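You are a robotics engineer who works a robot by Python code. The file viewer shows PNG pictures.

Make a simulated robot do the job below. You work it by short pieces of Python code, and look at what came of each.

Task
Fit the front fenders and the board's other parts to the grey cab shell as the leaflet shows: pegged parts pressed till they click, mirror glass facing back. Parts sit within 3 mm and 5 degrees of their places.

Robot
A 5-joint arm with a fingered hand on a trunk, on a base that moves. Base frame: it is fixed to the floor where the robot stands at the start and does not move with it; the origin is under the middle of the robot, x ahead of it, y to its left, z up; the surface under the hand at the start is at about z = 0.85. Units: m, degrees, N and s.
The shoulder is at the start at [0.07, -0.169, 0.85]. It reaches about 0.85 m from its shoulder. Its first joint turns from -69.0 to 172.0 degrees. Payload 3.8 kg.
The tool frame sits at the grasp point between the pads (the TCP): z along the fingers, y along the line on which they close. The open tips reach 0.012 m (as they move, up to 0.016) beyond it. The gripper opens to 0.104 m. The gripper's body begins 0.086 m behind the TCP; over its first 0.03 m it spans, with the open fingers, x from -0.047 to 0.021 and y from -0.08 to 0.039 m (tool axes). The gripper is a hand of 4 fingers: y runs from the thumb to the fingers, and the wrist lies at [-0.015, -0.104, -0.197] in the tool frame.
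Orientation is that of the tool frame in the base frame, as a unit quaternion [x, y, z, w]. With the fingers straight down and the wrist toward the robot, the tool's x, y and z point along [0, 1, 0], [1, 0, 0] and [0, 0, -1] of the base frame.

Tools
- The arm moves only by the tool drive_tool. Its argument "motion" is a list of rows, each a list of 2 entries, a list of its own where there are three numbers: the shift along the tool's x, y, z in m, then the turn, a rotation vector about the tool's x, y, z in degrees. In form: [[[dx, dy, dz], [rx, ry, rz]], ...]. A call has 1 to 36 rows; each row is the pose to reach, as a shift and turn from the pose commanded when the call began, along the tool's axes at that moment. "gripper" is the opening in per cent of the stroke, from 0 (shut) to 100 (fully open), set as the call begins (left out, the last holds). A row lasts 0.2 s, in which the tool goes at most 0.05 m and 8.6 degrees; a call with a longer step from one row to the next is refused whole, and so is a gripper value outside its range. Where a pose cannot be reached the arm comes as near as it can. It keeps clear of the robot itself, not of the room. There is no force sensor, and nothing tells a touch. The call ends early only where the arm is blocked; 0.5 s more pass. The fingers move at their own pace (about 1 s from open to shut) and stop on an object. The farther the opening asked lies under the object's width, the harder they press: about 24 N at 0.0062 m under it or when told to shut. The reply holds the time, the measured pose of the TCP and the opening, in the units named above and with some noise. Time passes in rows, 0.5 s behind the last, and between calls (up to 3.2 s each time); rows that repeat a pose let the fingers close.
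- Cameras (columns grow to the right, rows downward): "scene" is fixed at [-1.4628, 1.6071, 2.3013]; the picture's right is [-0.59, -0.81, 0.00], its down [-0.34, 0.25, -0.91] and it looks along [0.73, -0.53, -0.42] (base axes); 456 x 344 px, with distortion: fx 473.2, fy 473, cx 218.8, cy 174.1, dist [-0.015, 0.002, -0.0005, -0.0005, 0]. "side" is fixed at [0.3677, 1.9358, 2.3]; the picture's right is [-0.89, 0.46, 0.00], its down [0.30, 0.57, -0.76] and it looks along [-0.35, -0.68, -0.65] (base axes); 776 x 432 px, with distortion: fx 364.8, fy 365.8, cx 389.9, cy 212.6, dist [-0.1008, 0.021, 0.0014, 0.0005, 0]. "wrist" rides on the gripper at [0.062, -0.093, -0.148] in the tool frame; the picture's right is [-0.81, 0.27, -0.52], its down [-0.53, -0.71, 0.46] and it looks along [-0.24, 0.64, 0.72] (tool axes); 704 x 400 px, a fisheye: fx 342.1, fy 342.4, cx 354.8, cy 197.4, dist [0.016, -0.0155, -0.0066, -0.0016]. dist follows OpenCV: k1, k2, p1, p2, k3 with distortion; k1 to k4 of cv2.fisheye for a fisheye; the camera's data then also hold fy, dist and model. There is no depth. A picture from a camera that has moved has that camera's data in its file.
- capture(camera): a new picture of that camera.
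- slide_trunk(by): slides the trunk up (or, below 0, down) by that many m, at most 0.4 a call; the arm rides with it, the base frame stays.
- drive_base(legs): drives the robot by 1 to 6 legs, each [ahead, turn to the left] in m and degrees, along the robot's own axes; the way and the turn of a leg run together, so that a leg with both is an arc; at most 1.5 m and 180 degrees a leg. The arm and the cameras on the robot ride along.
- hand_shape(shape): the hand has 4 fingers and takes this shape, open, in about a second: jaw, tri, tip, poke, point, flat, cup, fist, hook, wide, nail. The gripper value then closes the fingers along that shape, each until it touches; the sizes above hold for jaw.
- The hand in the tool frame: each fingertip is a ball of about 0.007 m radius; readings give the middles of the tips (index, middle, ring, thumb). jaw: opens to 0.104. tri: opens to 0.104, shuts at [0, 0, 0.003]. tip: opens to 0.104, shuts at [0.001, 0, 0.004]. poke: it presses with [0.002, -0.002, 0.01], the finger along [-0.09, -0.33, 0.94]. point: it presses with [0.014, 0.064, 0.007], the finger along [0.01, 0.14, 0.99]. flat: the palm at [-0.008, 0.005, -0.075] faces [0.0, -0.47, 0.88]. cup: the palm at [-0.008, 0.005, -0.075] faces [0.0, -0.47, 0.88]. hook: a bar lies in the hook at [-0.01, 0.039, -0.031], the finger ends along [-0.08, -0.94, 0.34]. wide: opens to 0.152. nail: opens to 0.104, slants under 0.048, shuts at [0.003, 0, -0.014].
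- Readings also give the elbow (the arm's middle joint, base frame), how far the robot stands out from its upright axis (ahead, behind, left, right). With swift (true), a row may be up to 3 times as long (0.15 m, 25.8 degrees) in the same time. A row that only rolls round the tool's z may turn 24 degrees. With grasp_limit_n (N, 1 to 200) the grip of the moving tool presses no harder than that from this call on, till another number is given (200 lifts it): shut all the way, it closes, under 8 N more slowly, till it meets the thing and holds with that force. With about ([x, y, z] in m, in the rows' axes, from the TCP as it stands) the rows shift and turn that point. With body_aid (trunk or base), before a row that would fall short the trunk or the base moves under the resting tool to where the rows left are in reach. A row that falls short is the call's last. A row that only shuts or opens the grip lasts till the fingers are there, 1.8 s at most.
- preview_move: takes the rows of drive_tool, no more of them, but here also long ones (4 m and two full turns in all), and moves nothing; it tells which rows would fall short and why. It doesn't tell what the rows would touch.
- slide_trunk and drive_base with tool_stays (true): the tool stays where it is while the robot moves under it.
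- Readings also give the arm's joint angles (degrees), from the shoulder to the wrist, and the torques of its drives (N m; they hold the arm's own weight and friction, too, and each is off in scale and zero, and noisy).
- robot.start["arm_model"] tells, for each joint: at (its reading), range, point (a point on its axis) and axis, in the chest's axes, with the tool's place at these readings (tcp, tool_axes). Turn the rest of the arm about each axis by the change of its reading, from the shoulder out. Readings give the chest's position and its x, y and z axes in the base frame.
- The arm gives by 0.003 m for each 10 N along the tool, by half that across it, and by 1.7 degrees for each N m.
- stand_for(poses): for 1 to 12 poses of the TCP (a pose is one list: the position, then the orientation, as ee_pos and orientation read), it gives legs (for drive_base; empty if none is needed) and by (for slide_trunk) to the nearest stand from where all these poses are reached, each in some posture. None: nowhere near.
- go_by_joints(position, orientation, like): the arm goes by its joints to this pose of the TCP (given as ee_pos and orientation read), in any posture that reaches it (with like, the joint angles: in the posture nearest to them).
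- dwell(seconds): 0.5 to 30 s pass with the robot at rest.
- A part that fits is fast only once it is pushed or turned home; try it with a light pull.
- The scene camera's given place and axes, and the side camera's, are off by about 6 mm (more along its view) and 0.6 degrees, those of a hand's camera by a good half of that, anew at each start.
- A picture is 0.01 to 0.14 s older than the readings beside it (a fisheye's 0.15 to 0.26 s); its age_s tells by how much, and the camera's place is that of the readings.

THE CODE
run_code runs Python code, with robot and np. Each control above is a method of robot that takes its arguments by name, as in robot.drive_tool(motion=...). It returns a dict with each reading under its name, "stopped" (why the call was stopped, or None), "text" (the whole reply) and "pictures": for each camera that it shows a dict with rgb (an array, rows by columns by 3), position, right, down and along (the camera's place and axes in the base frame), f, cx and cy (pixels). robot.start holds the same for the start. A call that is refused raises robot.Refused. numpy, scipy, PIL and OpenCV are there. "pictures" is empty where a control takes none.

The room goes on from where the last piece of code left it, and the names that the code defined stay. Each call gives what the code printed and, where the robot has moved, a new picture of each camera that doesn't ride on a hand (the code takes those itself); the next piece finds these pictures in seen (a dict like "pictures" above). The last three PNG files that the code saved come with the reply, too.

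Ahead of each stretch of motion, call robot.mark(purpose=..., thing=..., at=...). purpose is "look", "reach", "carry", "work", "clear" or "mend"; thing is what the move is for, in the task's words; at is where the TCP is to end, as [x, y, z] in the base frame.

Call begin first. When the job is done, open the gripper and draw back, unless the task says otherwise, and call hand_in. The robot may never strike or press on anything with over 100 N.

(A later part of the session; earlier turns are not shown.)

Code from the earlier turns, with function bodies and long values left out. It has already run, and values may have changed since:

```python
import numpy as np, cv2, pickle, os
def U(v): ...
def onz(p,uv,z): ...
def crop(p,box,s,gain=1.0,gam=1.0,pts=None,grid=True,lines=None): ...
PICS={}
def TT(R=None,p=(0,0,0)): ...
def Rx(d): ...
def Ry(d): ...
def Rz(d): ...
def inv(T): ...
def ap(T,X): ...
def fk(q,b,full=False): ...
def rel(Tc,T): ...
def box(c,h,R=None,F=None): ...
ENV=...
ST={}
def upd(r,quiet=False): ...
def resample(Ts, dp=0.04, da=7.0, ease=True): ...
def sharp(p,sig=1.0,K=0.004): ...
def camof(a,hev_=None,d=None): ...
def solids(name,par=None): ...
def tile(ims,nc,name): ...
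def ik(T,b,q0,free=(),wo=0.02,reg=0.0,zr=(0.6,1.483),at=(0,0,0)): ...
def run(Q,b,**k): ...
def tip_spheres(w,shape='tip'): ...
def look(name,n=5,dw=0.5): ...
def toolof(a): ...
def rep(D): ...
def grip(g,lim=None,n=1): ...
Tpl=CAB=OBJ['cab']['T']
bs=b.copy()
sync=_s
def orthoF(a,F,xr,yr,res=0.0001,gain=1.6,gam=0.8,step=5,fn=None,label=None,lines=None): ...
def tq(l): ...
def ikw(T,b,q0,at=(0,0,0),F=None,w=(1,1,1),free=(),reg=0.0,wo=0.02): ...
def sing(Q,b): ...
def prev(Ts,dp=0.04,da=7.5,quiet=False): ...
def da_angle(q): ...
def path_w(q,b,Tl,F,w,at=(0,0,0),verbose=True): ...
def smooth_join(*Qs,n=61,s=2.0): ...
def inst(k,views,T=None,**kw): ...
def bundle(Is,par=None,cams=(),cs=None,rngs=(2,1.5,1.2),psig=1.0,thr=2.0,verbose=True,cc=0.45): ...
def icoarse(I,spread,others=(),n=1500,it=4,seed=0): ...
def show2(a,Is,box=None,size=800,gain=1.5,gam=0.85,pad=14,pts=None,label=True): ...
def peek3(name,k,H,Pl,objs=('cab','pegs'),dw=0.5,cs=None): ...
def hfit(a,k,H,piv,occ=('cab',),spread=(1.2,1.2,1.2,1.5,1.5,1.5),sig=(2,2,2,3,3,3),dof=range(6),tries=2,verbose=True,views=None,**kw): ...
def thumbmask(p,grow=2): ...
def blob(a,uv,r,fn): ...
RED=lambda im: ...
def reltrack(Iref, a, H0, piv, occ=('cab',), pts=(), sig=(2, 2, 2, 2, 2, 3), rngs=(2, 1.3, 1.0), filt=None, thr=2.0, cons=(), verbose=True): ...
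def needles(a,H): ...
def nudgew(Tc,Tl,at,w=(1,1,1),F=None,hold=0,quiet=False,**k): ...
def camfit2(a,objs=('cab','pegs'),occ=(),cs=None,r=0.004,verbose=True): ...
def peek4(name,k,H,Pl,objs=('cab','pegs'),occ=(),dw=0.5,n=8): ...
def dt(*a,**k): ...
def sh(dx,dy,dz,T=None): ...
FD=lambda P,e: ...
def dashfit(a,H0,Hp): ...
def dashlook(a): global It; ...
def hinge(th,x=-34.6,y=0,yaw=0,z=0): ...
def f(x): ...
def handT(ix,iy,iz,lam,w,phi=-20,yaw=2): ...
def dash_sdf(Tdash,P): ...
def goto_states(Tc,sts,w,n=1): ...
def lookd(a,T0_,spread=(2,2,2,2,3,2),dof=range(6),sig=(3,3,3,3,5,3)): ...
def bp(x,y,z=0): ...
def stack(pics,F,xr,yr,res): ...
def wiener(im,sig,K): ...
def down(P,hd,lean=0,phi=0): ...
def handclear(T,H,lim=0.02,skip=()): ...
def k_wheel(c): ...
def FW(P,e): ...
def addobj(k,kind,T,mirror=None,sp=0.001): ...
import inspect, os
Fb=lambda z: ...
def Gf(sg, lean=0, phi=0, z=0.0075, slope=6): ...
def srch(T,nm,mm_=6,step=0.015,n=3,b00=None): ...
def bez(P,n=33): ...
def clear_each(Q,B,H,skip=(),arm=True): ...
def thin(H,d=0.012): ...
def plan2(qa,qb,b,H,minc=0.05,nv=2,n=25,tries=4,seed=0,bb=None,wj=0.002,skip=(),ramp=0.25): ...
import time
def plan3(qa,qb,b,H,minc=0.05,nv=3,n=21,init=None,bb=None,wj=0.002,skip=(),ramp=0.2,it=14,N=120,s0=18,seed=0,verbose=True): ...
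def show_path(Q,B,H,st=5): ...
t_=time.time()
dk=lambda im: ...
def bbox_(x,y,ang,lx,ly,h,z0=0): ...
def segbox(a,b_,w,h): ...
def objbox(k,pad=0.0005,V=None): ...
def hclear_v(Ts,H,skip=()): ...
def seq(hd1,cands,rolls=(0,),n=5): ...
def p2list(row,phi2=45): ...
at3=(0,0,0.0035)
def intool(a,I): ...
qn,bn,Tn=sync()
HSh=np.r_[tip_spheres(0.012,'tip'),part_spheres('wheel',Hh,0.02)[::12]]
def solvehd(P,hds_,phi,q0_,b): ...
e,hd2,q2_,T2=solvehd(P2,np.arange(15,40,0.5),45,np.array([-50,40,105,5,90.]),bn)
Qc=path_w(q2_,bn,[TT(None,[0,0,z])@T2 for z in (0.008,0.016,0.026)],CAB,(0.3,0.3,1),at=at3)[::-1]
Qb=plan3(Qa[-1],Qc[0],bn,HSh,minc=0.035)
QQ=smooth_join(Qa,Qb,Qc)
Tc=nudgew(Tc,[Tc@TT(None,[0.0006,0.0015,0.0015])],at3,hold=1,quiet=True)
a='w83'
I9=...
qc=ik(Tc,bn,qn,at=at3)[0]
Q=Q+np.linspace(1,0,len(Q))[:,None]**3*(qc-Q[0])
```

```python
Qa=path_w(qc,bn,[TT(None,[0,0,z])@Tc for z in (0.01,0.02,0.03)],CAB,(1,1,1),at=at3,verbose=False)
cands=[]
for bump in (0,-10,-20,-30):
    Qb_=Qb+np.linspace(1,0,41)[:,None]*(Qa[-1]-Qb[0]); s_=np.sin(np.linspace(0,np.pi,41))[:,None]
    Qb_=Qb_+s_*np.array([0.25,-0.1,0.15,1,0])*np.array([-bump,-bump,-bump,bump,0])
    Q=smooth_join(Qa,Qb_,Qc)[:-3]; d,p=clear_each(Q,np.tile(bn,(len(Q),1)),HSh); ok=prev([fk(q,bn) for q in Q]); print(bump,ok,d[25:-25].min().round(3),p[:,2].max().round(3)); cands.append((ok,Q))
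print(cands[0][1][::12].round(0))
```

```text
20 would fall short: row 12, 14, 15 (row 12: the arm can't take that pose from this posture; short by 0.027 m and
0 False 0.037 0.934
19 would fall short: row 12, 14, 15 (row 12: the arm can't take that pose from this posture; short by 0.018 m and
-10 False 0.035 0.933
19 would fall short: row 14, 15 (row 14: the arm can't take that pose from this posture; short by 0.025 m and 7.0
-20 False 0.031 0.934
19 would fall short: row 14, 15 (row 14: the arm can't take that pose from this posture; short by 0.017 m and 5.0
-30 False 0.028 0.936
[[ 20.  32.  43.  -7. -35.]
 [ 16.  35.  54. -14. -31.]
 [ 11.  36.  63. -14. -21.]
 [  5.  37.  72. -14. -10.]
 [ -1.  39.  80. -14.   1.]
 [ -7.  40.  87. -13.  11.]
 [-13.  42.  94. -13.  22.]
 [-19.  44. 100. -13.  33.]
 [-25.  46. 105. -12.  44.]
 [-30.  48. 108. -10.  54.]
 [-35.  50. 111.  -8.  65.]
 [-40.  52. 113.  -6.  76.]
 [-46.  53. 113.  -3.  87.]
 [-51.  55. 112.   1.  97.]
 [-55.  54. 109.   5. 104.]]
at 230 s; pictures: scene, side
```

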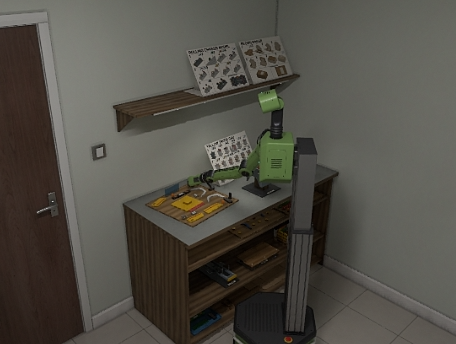

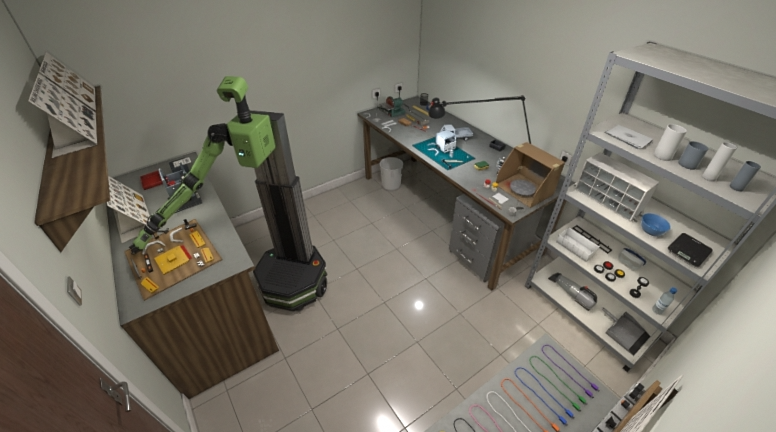

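```python
Q=cands[0][1]; Ts=[fk(q,bn) for q in Q]
for dp,da in ((0.03,5.5),(0.025,4.5),(0.045,8)): print(dp,da,prev(Ts,dp,da))
print(sing(Q[::12],bn)); print([round(float(da_angle(q)),0) for q in Q[::12]])
print(robot.preview_move(motion=[rel(Ts[0],T) for T in resample(Ts,0.03,5.5,True)][:36])['text'])
```

```text
27 would fall short: row 14, 15, 17, 20 (row 14: the arm can't take that pose from this posture; short by 0.01 m 
0.03 5.5 False
33 would fall short: row 20, 21, 22, 23 (row 20: the arm can't take that pose from this posture; short by 0.007 m
0.025 4.5 False
19 would fall short: row 10, 12, 14, 15 (row 10: the arm can't take that pose from this posture; short by 0.019 m
0.045 8 False
[0.0529 0.0599 0.0581 0.0562 0.0545 0.0531 0.0519 0.051  0.0503 0.05   0.0499 0.05   0.0502 0.0505 0.0508]
[17.0, 16.0, 21.0, 26.0, 30.0, 35.0, 39.0, 43.0, 46.0, 50.0, 54.0, 58.0, 61.0, 64.0, 66.0]
would fall short: row 14, 15, 17, 20 (row 14: the arm can't take that pose from this posture; short by 0.01 m and 3.0 degrees; no clear posture reaches the last pose from here; it does with the tool turned by [-13.0, -7.0, 0.0] degrees about the base axes; with body_aid the robot looks for a place from which the rows are in reach)
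fingertips at the last pose, as now bent (base frame): [[0.606, 0.04, 0.871], [0.616, -0.009, 0.906], [0.621, -0.026, 0.9], [0.586, 0.029, 0.872]]
at 230 s; pictures: scene, side
```

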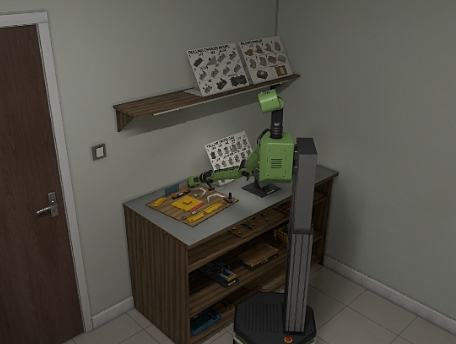

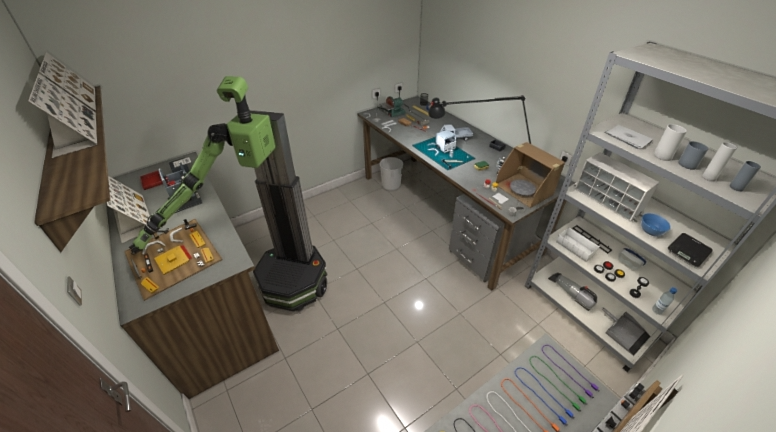

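```python
src='''
import ast
def ptips(d,r=(0,0,0)):
    t=robot.preview_move(motion=[[list(map(float,d)),list(map(float,r))]])['text']; l=[x for x in t.split('\\n') if x.startswith('fingertips at')][0]; return np.array(ast.literal_eval(l[l.index(':')+1:].strip()))
def cmdpose(L=3.0):
    P0=ptips([0,0,0]); R=np.stack([(ptips(L*e)-P0).mean(0)/L for e in np.eye(3)],1); u,s,vt=np.linalg.svd(R); R=u@vt
    P1=ptips([0,0,0],[0,0,180]); P2=ptips([0,0,0],[180,0,0]); tips=np.array(ST['r']['fingertips'])
    p=((P0+P1)/2+(P0+P2)/2-(P1+P2)/2*0).mean(0)*0+np.mean([(P0-tips@R.T).mean(0),(P1-tips@(R@Rz(180)).T).mean(0),(P2-tips@(R@Rx(180)).T).mean(0)],0)
    return TT(R,p)
'''
exec(src); t_=time.time(); Tk=cmdpose(); print(time.time()-t_,rep(inv(Tc)@Tk)); qs,bs,Tm=sync(); print(rep(inv(Tm)@Tk)); print(ik(Tk,bn,qc,wo=0.1)[2:],ik(Tm,bn,qc,wo=0.1)[2:],bs,ST['b'])
```

```text
Traceback (most recent call last):
  File "code231", line 11, in <module>
    exec(src); t_=time.time(); Tk=cmdpose(); print(time.time()-t_,rep(inv(Tc)@Tk)); qs,bs,Tm=sync(); print(rep(inv(Tm)@Tk)); print(ik(Tk,bn,qc,wo=0.1)[2:],ik(Tm,bn,qc,wo=0.1)[2:],bs,ST['b'])
                                  ~~~~~~~^^
Refused: 3.0 is not a number from -1.5 to 1.5
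at 230 s; pictures: scene, side
```

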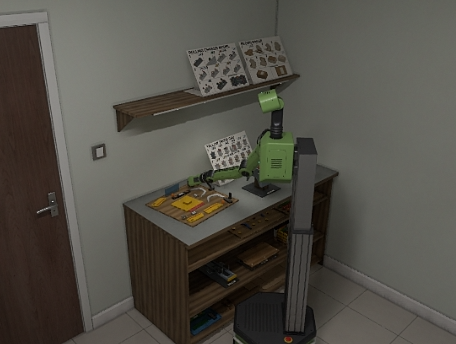

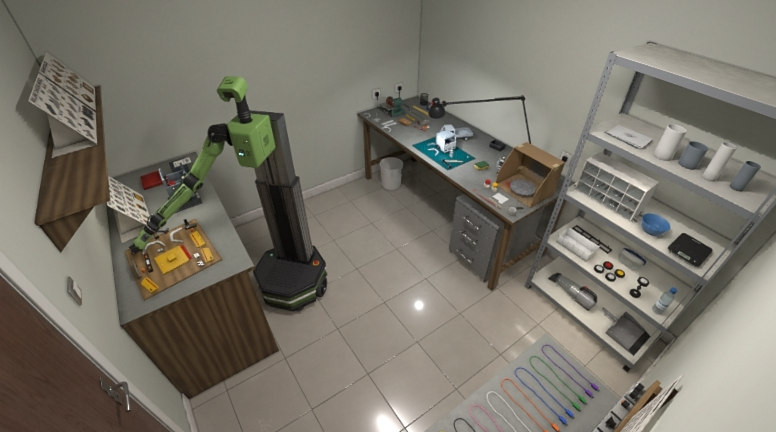

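```python
t_=time.time(); Tk=cmdpose(1.4); print(time.time()-t_,rep(inv(Tc)@Tk)); qs,bs,Tm=sync(); print(rep(inv(Tm)@Tk)); print(ik(Tk,bn,qc,wo=0.1)[2:],ik(Tm,bn,qc,wo=0.1)[2:],bs,ST['b'],bn)
```

```text
2.8359200954437256 (array([ 1.12,  1.02, -1.44]), array([ 0.05, -0.14, -0.03]))
(array([ 3.14,  1.86, -0.31]), array([-0.04, -0.01, -0.13]))
(np.float64(0.05782471455195373), np.float64(0.2459713516112558)) (np.float64(0.03276575216262591), np.float64(0.1394792828566343)) [ 0.2166  0.012  50.2524  1.3696] [ 0.2166  0.012  50.4328  1.3696] [ 0.2167  0.012  50.7596  1.3696]
at 230 s; pictures: scene, side
```

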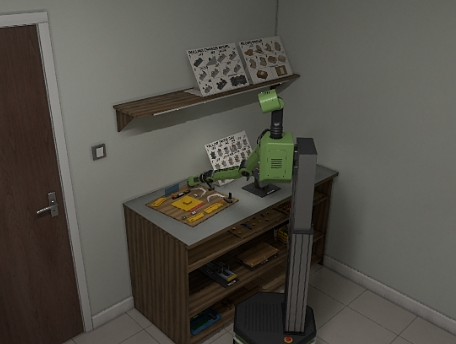

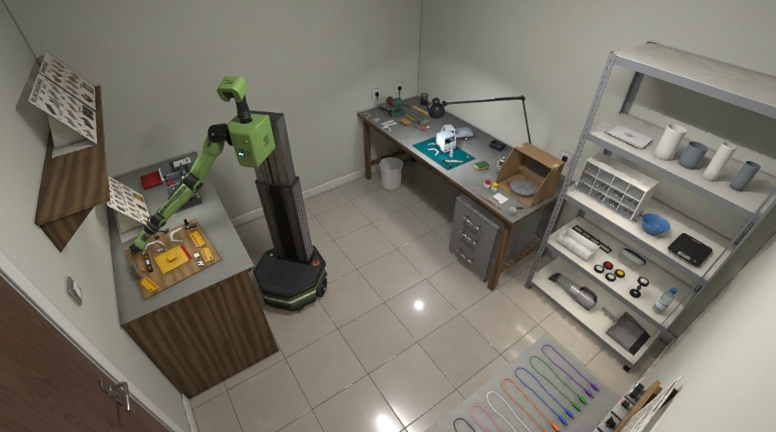

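```python
src='''
def prevk(Ts,Tk,dp=0.04,da=7.5,quiet=False):
    P=resample(Ts,dp,da,True); t=robot.preview_move(motion=[rel(Tk,T) for T in P][:36])['text'].split('\\n')[0]
    if not quiet: print(len(P),t[:120])
    return 'every' in t
'''
exec(src); print(ST['r']['t'],ST['r']['gripper_width'])
Q=cands[0][1]
for hdg in (50.0,50.2,50.3,50.43,50.6,50.76):
    b=bn.copy(); b[2]=hdg; qk=ik(Tk,b,qc,at=at3)[0]; Q2=Q+np.linspace(1,0,len(Q))[:,None]**3*(qk-Q[0]); print(hdg,end=' '); prevk([fk(q,b) for q in Q2],Tk)
```

```text
229.5 0.0086
50.0 20 would fall short: row 13, 16, 17, 18, 19, 20 (row 13: the arm can't take that pose from this posture; short by 0.019 m a
50.2 20 every row is in reach
50.3 20 every row is in reach
50.43 20 every row is in reach
50.6 20 every row is in reach
50.76 20 every row is in reach
at 230 s; pictures: scene, side
```

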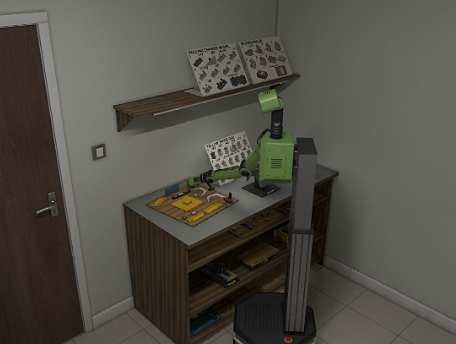

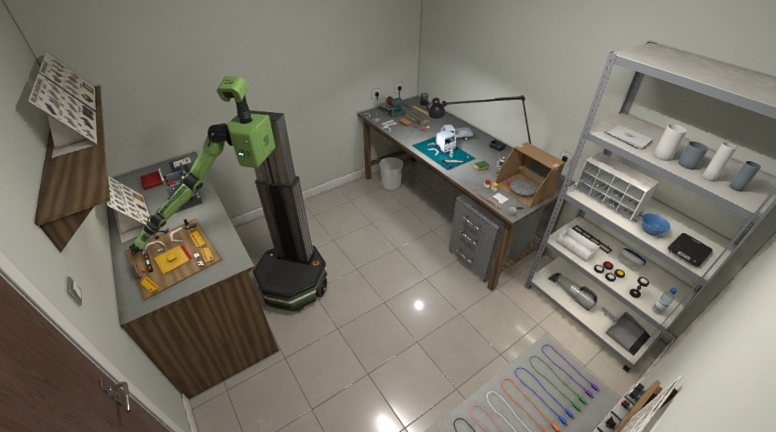

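```python
src2='''
def cmdpose(L=1.4):
    P0=ptips([0,0,0]); R=np.stack([(ptips(L*e)-ptips(-L*e)).mean(0)/(2*L) for e in np.eye(3)],1); u,s,vt=np.linalg.svd(R); R=u@vt
    P1=ptips([0,0,0],[0,0,180]); P2=ptips([0,0,0],[180,0,0]); P3=ptips([0,0,0],[0,180,0])
    return TT(R,(P0+P1+P2+P3).mean(0)/4)
def go(Q,b=None,dp=0.04,da=7.5,hold=0,Tk=None,dry=False,ease=True,**k):
    b=ST['b'] if b is None else b; Tk=cmdpose() if Tk is None else Tk; Q=np.array(Q,float); qk=ik(Tk,b,Q[0],at=(0,0,0.0035))[0]
    Q=Q+np.linspace(1,0,len(Q))[:,None]**3*(qk-Q[0]); P=resample([fk(q,b) for q in Q],dp,da,ease); rows=[rel(Tk,T) for T in P]+[rel(Tk,P[-1])]*hold
    assert len(rows)<=36,len(rows)
    t=robot.preview_move(motion=rows)['text'].split('\\n')[0]
    if dry: print(len(rows),t[:150]); return 'every' in t
    if 'every' not in t: raise RuntimeError(t)
    r=upd(robot.drive_tool(motion=rows,**k),True); ST['bb']=np.array(b,float); ST['Tc']=P[-1]
    print('rows',len(rows),'t',r['t'],r['stopped'],'q',ST['q'],'w',r['gripper_width'],'tq',tq(r),'err',rep(inv(P[-1])@ST['T'])[0],[l for l in r['text'].split('\\n') if 'short' in l or 'block' in l]); return P[-1]
'''
open('lib17.py','w').write('import ast\n'+inspect.cleandoc("""
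def ptips(d,r=(0,0,0)):
    t=robot.preview_move(motion=[[list(map(float,d)),list(map(float,r))]])['text']; l=[x for x in t.split('\\n') if x.startswith('fingertips at')][0]; return np.array(ast.literal_eval(l[l.index(':')+1:].strip()))
""")+src2); exec(src2)
b=ST['b'].copy(); print(rep(inv(Tk)@cmdpose()))
robot.mark(purpose='mend',thing='steering wheel',at=[float(x) for x in T2[:3,3].round(3)])
Tc=go(cands[0][1],b); print(ap(Tc,np.array(at3)))
look('w84',n=8,dw=0.5); print(ST['r']['fingertips'],ST['r']['gripper_width'])
tile([crop(sharp(PICS['w84']),(0,0,704,400),1.6,1.3,0.9,grid=False),crop(sharp(PICS['w84']),(295,205,385,305),6.4,1.5,0.85)],2,'a.png')
```

```text
(array([-0.01,  0.13,  0.04]), array([-0.01,  0.01, -0.  ]))
rows 20 t 234.0 None q [-52.7  47.6 106.2   6.5  94.2] w 0.0096 tq [-2.8   6.6   6.01  0.88  0.02] err [ 0.17 -0.63 -0.06] []
[0.5978 0.0304 0.8717]
[[0.0012, 0.0119, 0.0041], [-0.0076, -0.0027, -0.0535], [-0.0256, -0.0058, -0.0615], [0.001, -0.0122, 0.0041]] 0.0096
at 234 s; pictures: scene, side
```

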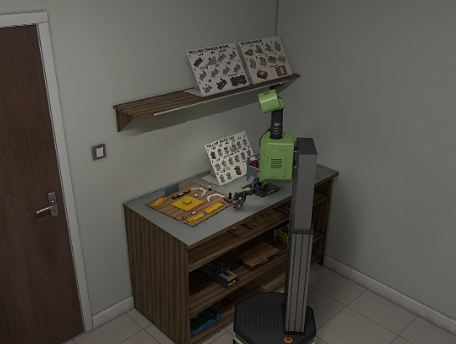

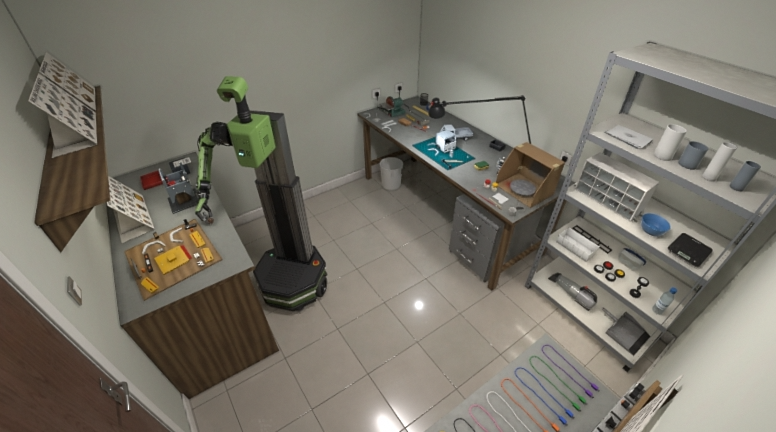

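View /workdir/runs/start0/a.png

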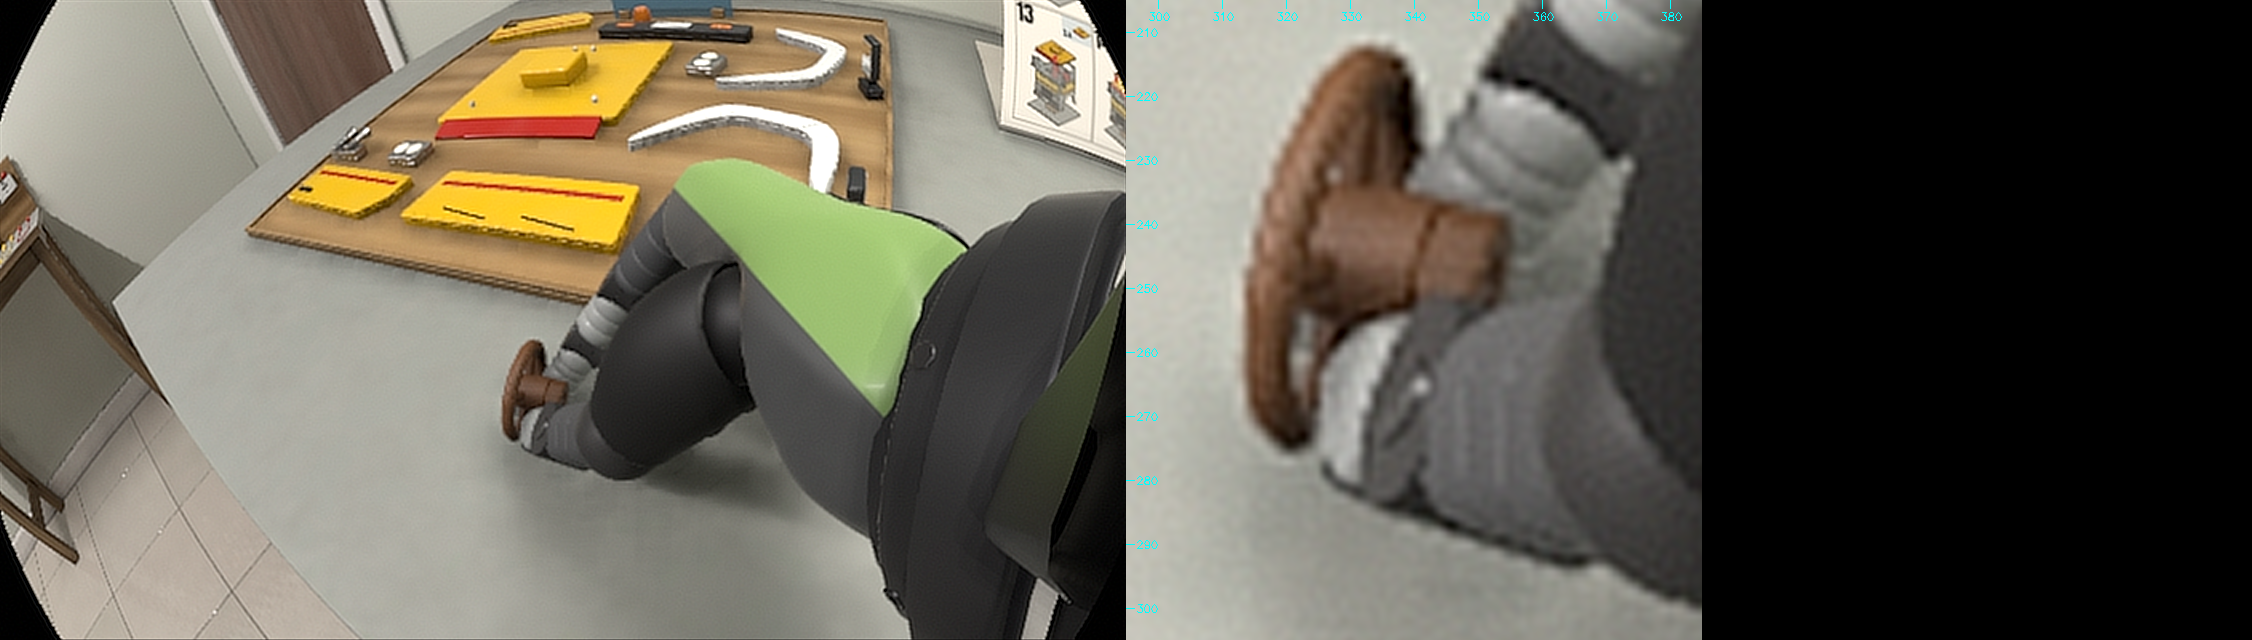

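```python
a='w84'; camfit2(a,objs=('panel','doorR','roof'))
H0=inv(toolof('w83'))@I9['T']; H0[:3,3]+=np.array([0.0018,-0.003,-0.0047])
PICS[a]['mask']=thumbmask(PICS[a])
Ih=inst('wheel',[a],H0,hand=True,dof=(0,1,2,3,4),sig=(3,3,3,6,6,8),piv=(0,0,0.0043)); icoarse(Ih,(1.5,1.5,1.5,3,3,0)); bundle([Ih])
Tw=toolof(a)@Ih['T']; print('hub pt in tool',(ap(Ih['T'],np.array([0,0,0.0043]))*1000).round(1),'axis',Tw[:3,2].round(2),'tilt',np.degrees(np.arccos(Tw[2,2])).round(1))
V=ap(Tw,np.concatenate(solids('wheel'))); print('lowest',V[:,2].min().round(4),'tips',ap(toolof(a),np.array(ST['r']['fingertips']))[:,2].round(4), handclear(toolof(a),tip_spheres(0.01,'tip')))
tile([show2(a,[Ih],box=(295,205,385,305),size=800)],1,'b.png')
```

```text
cam w84 coarse 0.83 [-1.7 -0.4  0.3 -0.2 -0.2  0.8] [370, 320, 470]
  wheel hand w84:138/0.35 moved [ 3.26 -0.1   1.58] [-1.    1.25 -0.02] sd [ 1.1   0.26  0.32 11.75 11.52]
hub pt in tool [2.  1.7 2.3] axis [-0.43  0.89  0.18] tilt 79.8
lowest 0.8578 tips [0.8724 0.9066 0.8994 0.873 ] {'bench': 13.7, 'board': 16.5}
at 234 s; pictures: b.png
```

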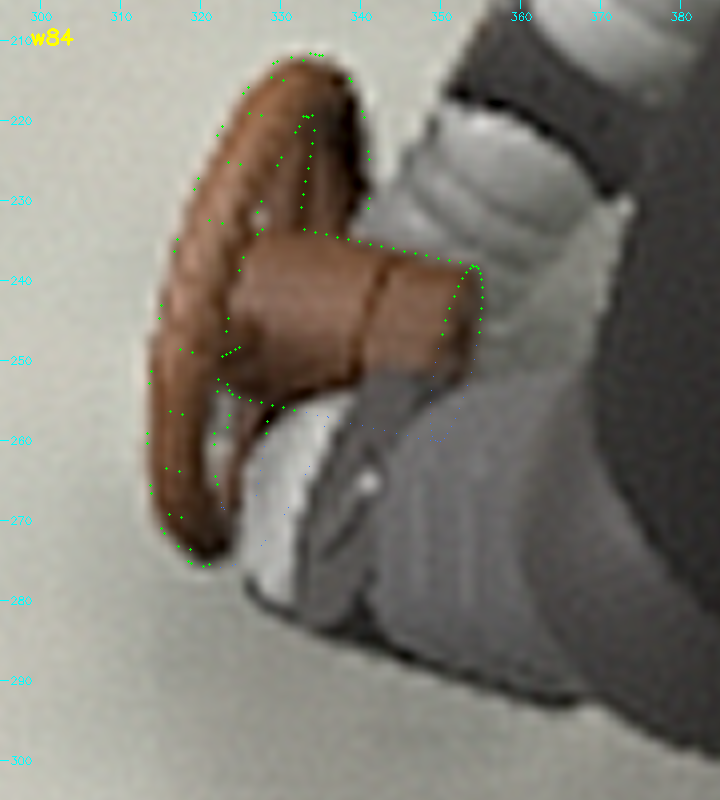

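```python
ST['bb']=ST['b'].copy()
Tc=nudgew(Tc,[TT(None,[0,0,-z])@Tc for z in (0.005,0.0095)],at3,w=(0.5,0.5,1),hold=1)
grip(58,10)
look('w85',n=8,dw=1.0)
tile([crop(sharp(PICS['w85']),(0,0,704,400),1.5,1.3,0.9,grid=False),crop(sharp(PICS['w85']),(280,195,400,315),5,1.5,0.85)],2,'c.png')
```

```text
end q [-51.5  44.2 104.7   7.   90. ] mm 0.00 deg [-0.21 -2.25 -0.67]
nudge t 235.1 None w 0.0094 tq [-2.62  6.24  5.6   1.05  0.  ] []
grip t 236.7 w 0.061 tips [0.0001, 0.037, 0.0045] [0.0015, -0.0379, 0.0032] None
at 238 s; pictures: scene, side
```

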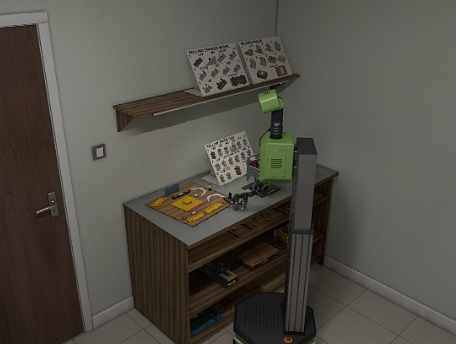

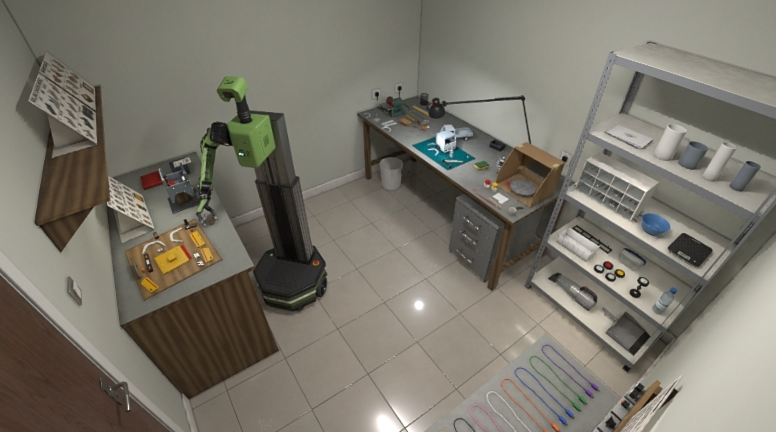

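View /workdir/runs/start0/c.png

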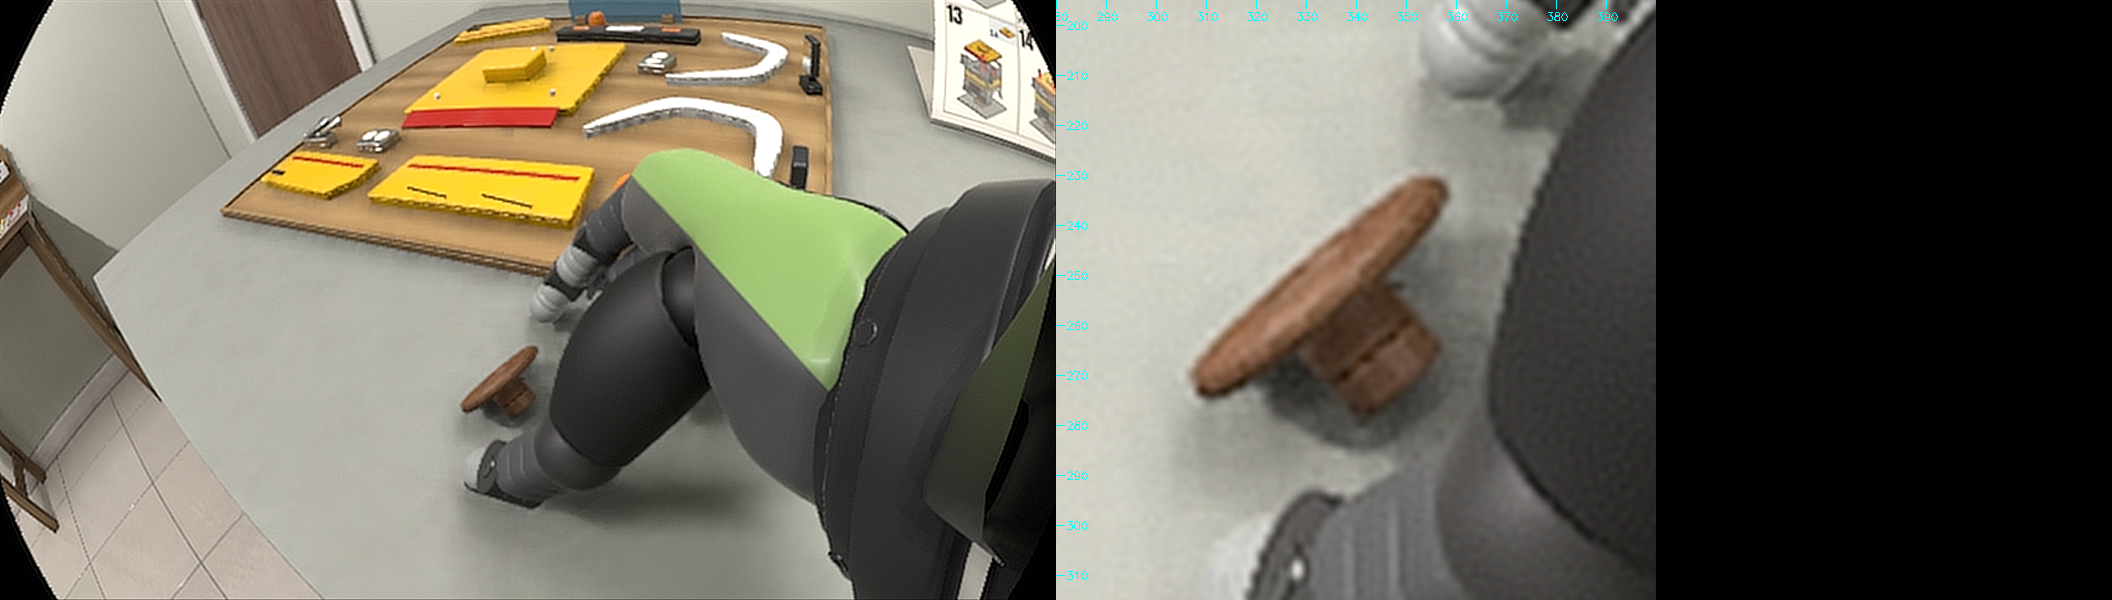

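```python
look('w86',n=8,dw=0.5); a='w86'; camfit2(a,objs=('panel','doorR','roof'))
print(np.abs(PICS['w85']['rgb'][225:285,300:365].astype(float)-PICS['w86']['rgb'][225:285,300:365]).mean())
def Bpose(P,az,tilt=47,ph=0): return TT(Rz(az)@Ry(tilt)@Rz(ph),P)@TT(None,[0,0,-0.0139])
Pc=onz(camof(a),(333,252),0.85+0.014)[0] if np.ndim(onz(camof(a),(333,252),0.864))>1 else onz(camof(a),(333,252),0.864); print(Pc)
res=[]
for az in range(40,160,10):
    I=inst('wheel',[a],Bpose(Pc,az),dof=(0,1,2,3,4),sig=(2,2,2,6,6,8),piv=(0,0,0.0139),filt=lambda P,e:(np.hypot(P[:,0],P[:,1])>13)|(np.hypot(P[:,0],P[:,1])<6.8)); bundle([I],verbose=False,rngs=(3,2,1.5,1.2)); res.append((I['score'],az,I))
res.sort(key=lambda x:-x[0])
for s,az,I in res[:4]: u=I['T'][:3,2]; print(round(s),az,'az %.1f tilt %.1f'%(np.degrees(np.arctan2(u[1],u[0])),np.degrees(np.arccos(u[2]))),ap(I['T'],np.array([0,0,0.0139])).round(4),ap(I['T'],np.concatenate(solids('wheel')))[:,2].min().round(4))
IB=res[0][2]; tile([show2(a,[IB],box=(280,195,400,315),size=800)],1,'a.png')
```

```text
cam w86 coarse 0.84 [-1.4 -1.8  1.4 -0.8 -2.2  0.2] [377, 330, 468]
0.7678525641025641
[0.5943 0.0355 0.864 ]
75 90 az 86.5 tilt 47.4 [0.5941 0.0359 0.8636] 0.8486
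63 80 az 84.2 tilt 49.9 [0.5941 0.0358 0.8647] 0.8492
50 110 az 115.0 tilt 44.3 [0.595 0.036 0.864] 0.8496
48 120 az 119.3 tilt 45.3 [0.5944 0.0358 0.8642] 0.8496
at 238 s; pictures: scene, side, a.png
```

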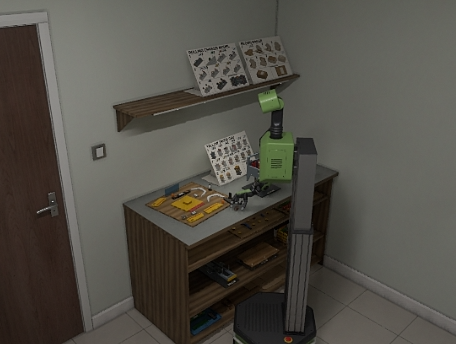

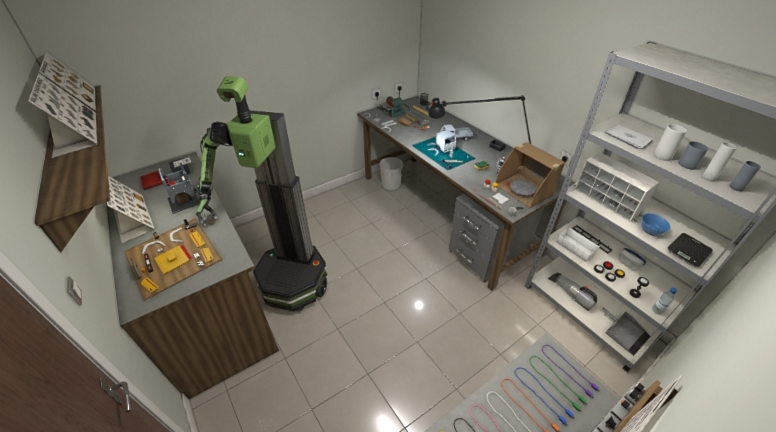

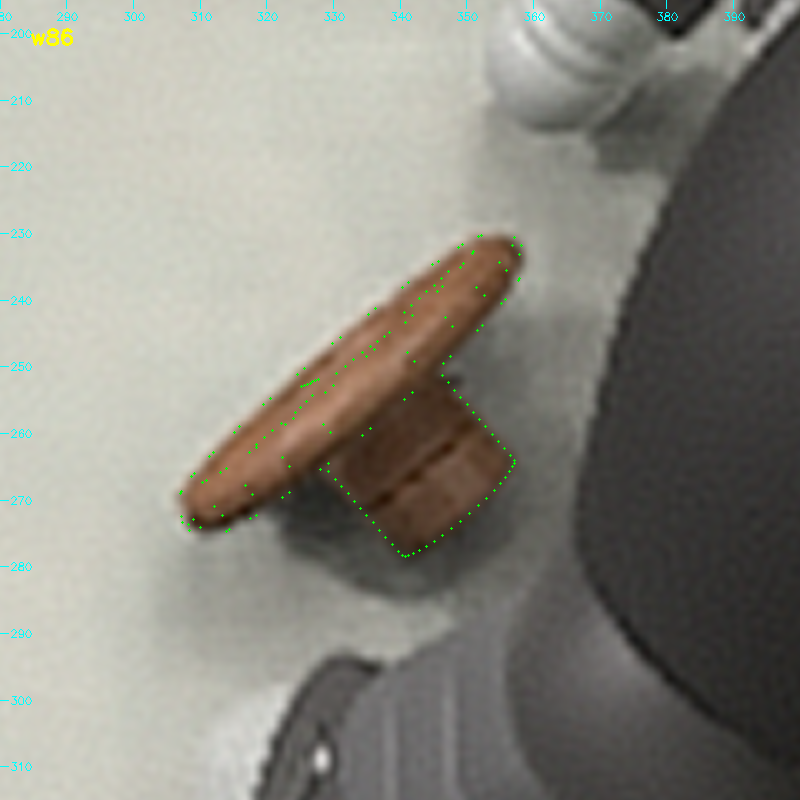

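```python
b=ST['b'].copy(); Tk=cmdpose(); dT_=Tk@inv(toolof('w86')); print(rep(inv(Tk)@dT_@Tk))
Pc=ap(IB['T'],np.array([0,0,0.0139])); dB=U(np.r_[IB['T'][:2,2],0]); aI=np.array([0.0003,0.0372,0.0042])
Ps=ap(dT_,Pc+dB*0.006+[0,0,0.0145]); qk=ik(Tk,b,ST['q'],at=at3)[0]; best_=None
for hd in np.arange(25,60,1.):
    T=down(np.zeros(3),hd,0,0); T[:3,3]+=Ps-ap(T,aI); q,_,d,e=ikw(T,b,np.array([-45,36,126,-46,43.]),at=aI)
    if best_ is None or np.linalg.norm(e)<best_[0]: best_=(np.linalg.norm(e),hd,q,T)
print(best_[:3]); qs_,Ts_=best_[2:]
Ho=tip_spheres(0.061,'tip'); ENV['wheel']=box([0,0,0.008],[0.018,0.018,0.009],F=IB['T'])
Qa=path_w(qk,b,[TT(None,[0,0,z])@Tk for z in (0.01,0.022)],CAB,(0.3,0.3,1),at=at3); Qc=path_w(qs_,b,[TT(None,dB*0.004+[0,0,z])@Ts_ for z in (0.008,0.018)],CAB,(1,1,0.3),at=aI)[::-1]
Qb=plan3(Qa[-1],Qc[0],b,Ho,minc=0.02,s0=6); Q=smooth_join(Qa,Qb,Qc); show_path(Q,b,Ho,st=20); go(Q,b,dry=True,Tk=Tk)
```

```text
(array([-0.07, -0.04,  0.95]), array([-0.17, -0.29, -0.05]))
(np.float64(0.08803020236190871), np.float64(51.0), array([-53.2661,  41.9131, 130.5992, -40.1392,  41.4519]))
end q [-54.6  52.6 108.7   4.6 101.7] mm 0.00 deg [-0.03  7.24  0.69]
end q [-54.2  46.5 134.1 -42.9  45.5] mm 0.00 deg [-0.19  0.32  0.81]
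plan cost 0.22 len 0.04 (direct 0.03) minclear 0.012 mid 0.024 margin 8 self 0.126
[[-51.     44.    105.      7.     90.      0.599   0.028   0.865   0.003]
 [-54.     50.    108.      5.     98.      0.6     0.028   0.88    0.008]
 [-56.     56.    112.      1.     97.      0.592   0.029   0.892   0.02 ]
 [-58.     59.    117.     -5.     89.      0.582   0.029   0.897   0.024]
 [-58.     59.    121.    -13.     81.      0.578   0.028   0.896   0.024]
 [-58.     57.    125.    -20.     73.      0.577   0.027   0.896   0.024]
 [-57.     54.    128.    -27.     65.      0.576   0.027   0.897   0.025]
 [-56.     52.    131.    -33.     56.      0.575   0.025   0.899   0.026]
 [-55.     48.    133.    -40.     48.      0.573   0.021   0.901   0.025]
 [-53.     42.    131.    -41.     42.      0.571   0.015   0.885   0.008]]
len 0.08 {'bench': 0.0051, 'board': 0.0132, 'c_front': 0.0456, 'c_sideL': 0.0488, 'c_fpL': 0.0448, 'c_brkL': 0.031, 'p_panel': 0.0477, 'p_grille': 0.0254, 'p_bc1': 0.0489, 'wheel': 0.0027} self 0.115 margin 8
10 every row is in reach
at 238 s; pictures: scene, side
```

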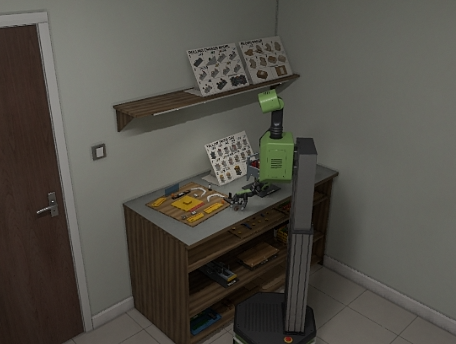

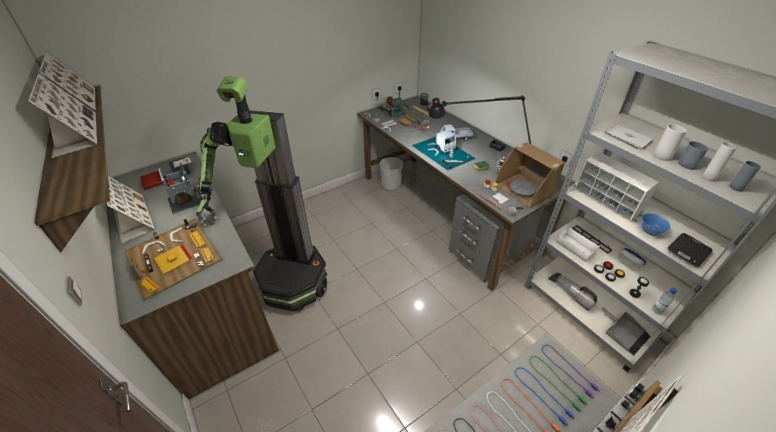

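```python
robot.mark(purpose='mend',thing='steering wheel',at=[float(x) for x in Ts_[:3,3].round(3)])
Tc=go(Q,b,Tk=Tk,dp=0.02)
look('w87',n=8,dw=0.5); a='w87'; camfit2(a,objs=('panel','doorR','roof'))
I=inst('wheel',[a],IB['T'],dof=(0,1,2,3,4,5),sig=(1.5,1.5,1.5,4,4,40),piv=(0,0,0.0139),filt=lambda P,e:(np.hypot(P[:,0],P[:,1])>13)|(np.hypot(P[:,0],P[:,1])<6.8)); icoarse(I,(1.5,1.5,1.5,2,2,0)); bundle([I])
tipw=ap(toolof(a),np.array(ST['r']['fingertips'][0])); Pc2=ap(I['T'],np.array([0,0,0.0139])); D=tipw-Pc2; print(Pc2.round(4),'tip rel: along',(D@dB*1000).round(1),'side',(D@np.cross([0,0,1],dB)*1000).round(1),'up',(D[2]*1000).round(1),I['T'][:3,2].round(2))
tile([show2(a,[I],size=800,pad=30)],1,'a.png')
```

```text
rows 11 t 241.0 None q [-53.2  42.4 130.6 -40.2  42.2] w 0.0612 tq [-3.25  5.39  7.27  0.77  0.14] err [-1.05 -0.59 -1.08] []
cam w87 coarse 0.83 [ 1.5  0.2 -0.1  0.9 -4.   0.4] [252, 175, 347]
  wheel  w87:147/0.16 moved [-0.55 -0.52 -0.56] [-0.11  0.39 -2.26] sd [ 0.84  0.6   0.34 11.08  9.24 32.79]
[0.5946 0.0352 0.8635] tip rel: along 5.8 side -0.1 up 15.1 [0.04 0.74 0.67]
at 241 s; pictures: scene, side, a.png
```

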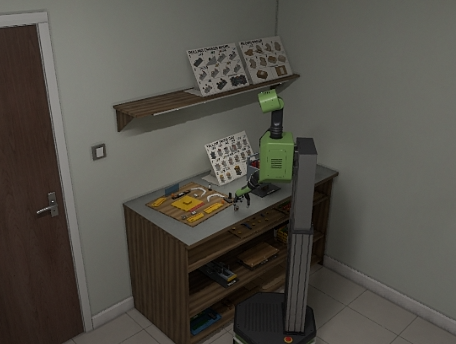

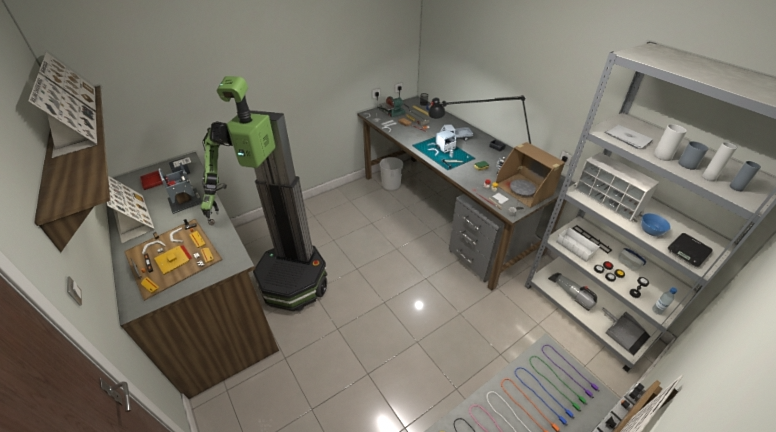

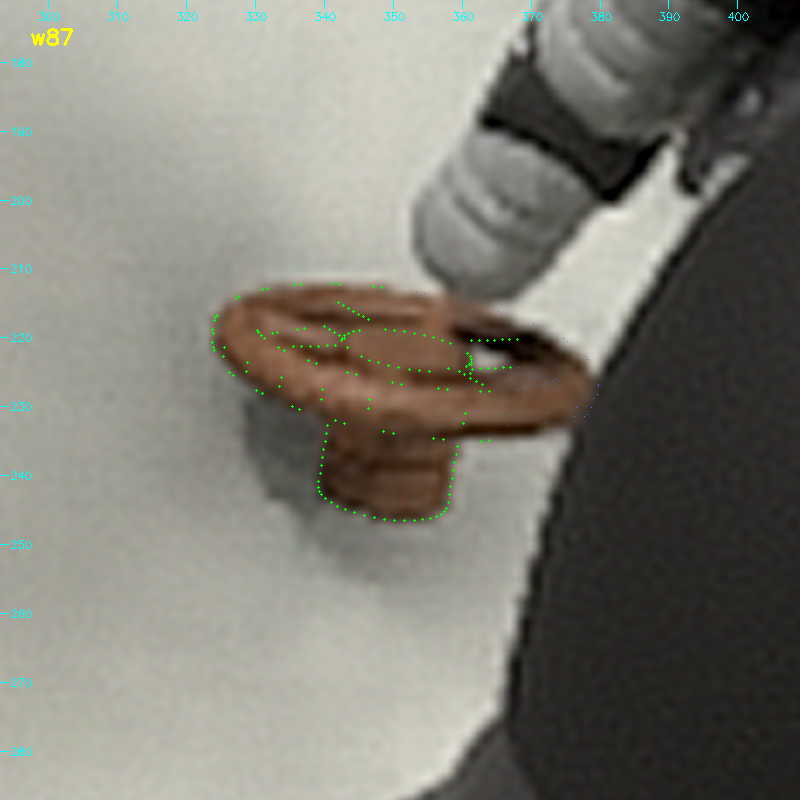

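```python
Tl=[TT(None,-dB*s+[0,0,-0.001*min(1,s/0.006)])@Tc for s in (0.005,0.009,0.012,0.0145,0.017,0.0195,0.022)]
Tc=nudgew(Tc,Tl,aI,w=(1,1,0.3))
look('w88',n=8,dw=1.0)
tile([crop(sharp(PICS['w88']),(290,160,420,290),6,1.4,0.9)],1,'a.png')
```

```text
end q [-58.3  52.3 129.6 -35.5  48.1] mm 0.00 deg [-1.63  2.2   4.65]
nudge t 243.6 None w 0.0612 tq [-2.62  4.87  6.68  0.63 -0.01] []
at 245 s; pictures: scene, side, a.png
```

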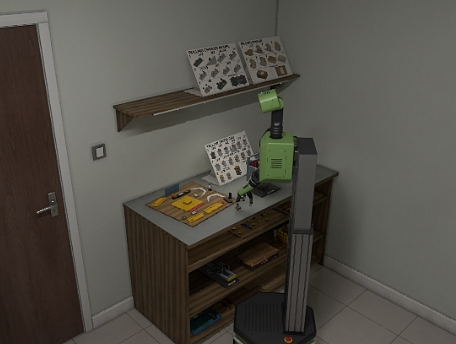

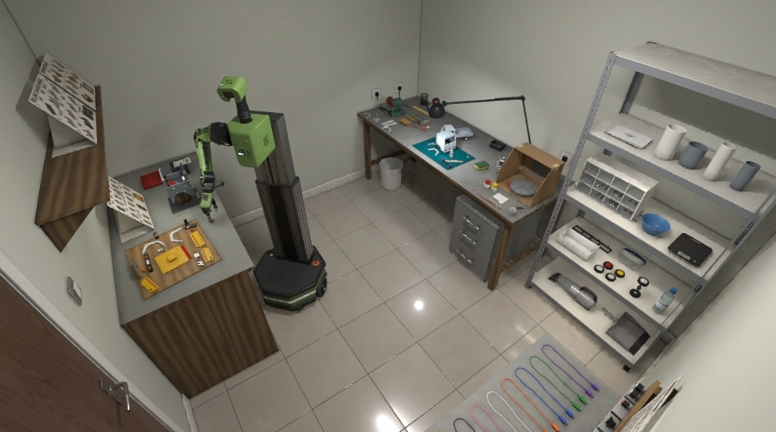

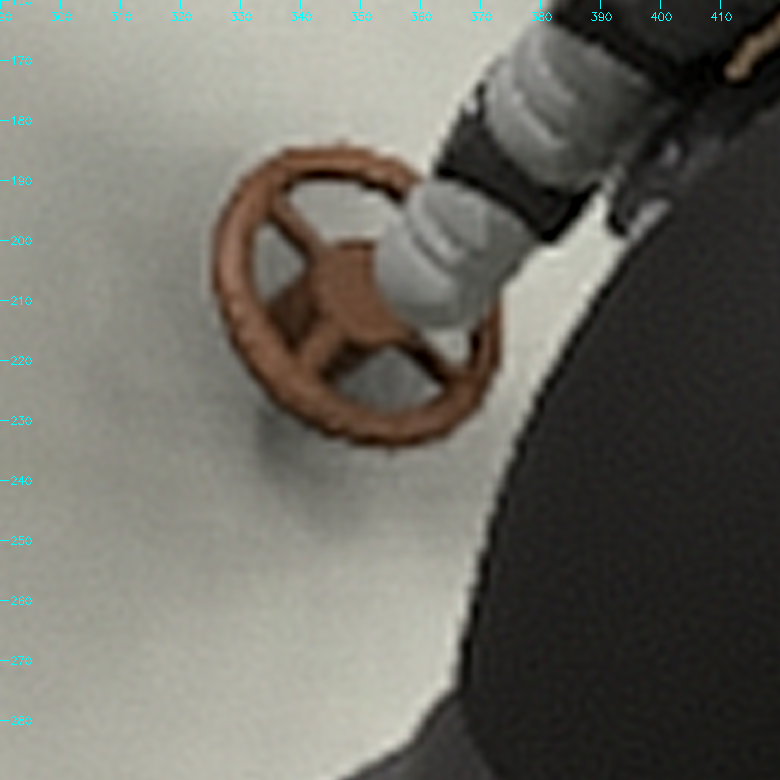

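```python
a='w88'; camfit2(a,objs=('panel','doorR','roof'))
P0=onz(camof(a),(349.5,209),0.85+0.0139); P0=np.array(P0).ravel(); res=[]
for ph in range(0,90,10):
    I=inst('wheel',[a],TT(Rz(ph),P0-[0,0,0.0139]),dof=(0,1,2,5),sig=(2,2,0.7,6,6,10),piv=(0,0,0.0139)); bundle([I],verbose=False,rngs=(2,1.5,1.2)); res.append((I['score'],ph,I))
res.sort(key=lambda x:-x[0])
for s,ph,I in res[:3]: print(round(s),ph,np.degrees(np.arctan2(I['T'][1,0],I['T'][0,0])).round(1),I['T'][:3,3].round(4))
IA=res[0][2]; tile([show2(a,[IA],size=700,pad=14),orthoF(a,TT(None,IA['T'][:3,3]+[0,0,0.0139]),(-25,25),(-25,25),res=0.00007,gain=1.4,gam=0.9,step=10)],2,'a.png')
```

```text
cam w88 coarse 0.83 [-0.9  1.6  0.5  2.1 -2.9  2.5] [261, 119, 399]
149 50 41.2 [0.5939 0.0233 0.8494]
148 40 40.7 [0.5938 0.0233 0.8494]
127 30 23.3 [0.5939 0.0233 0.8496]
at 245 s; pictures: a.png
```

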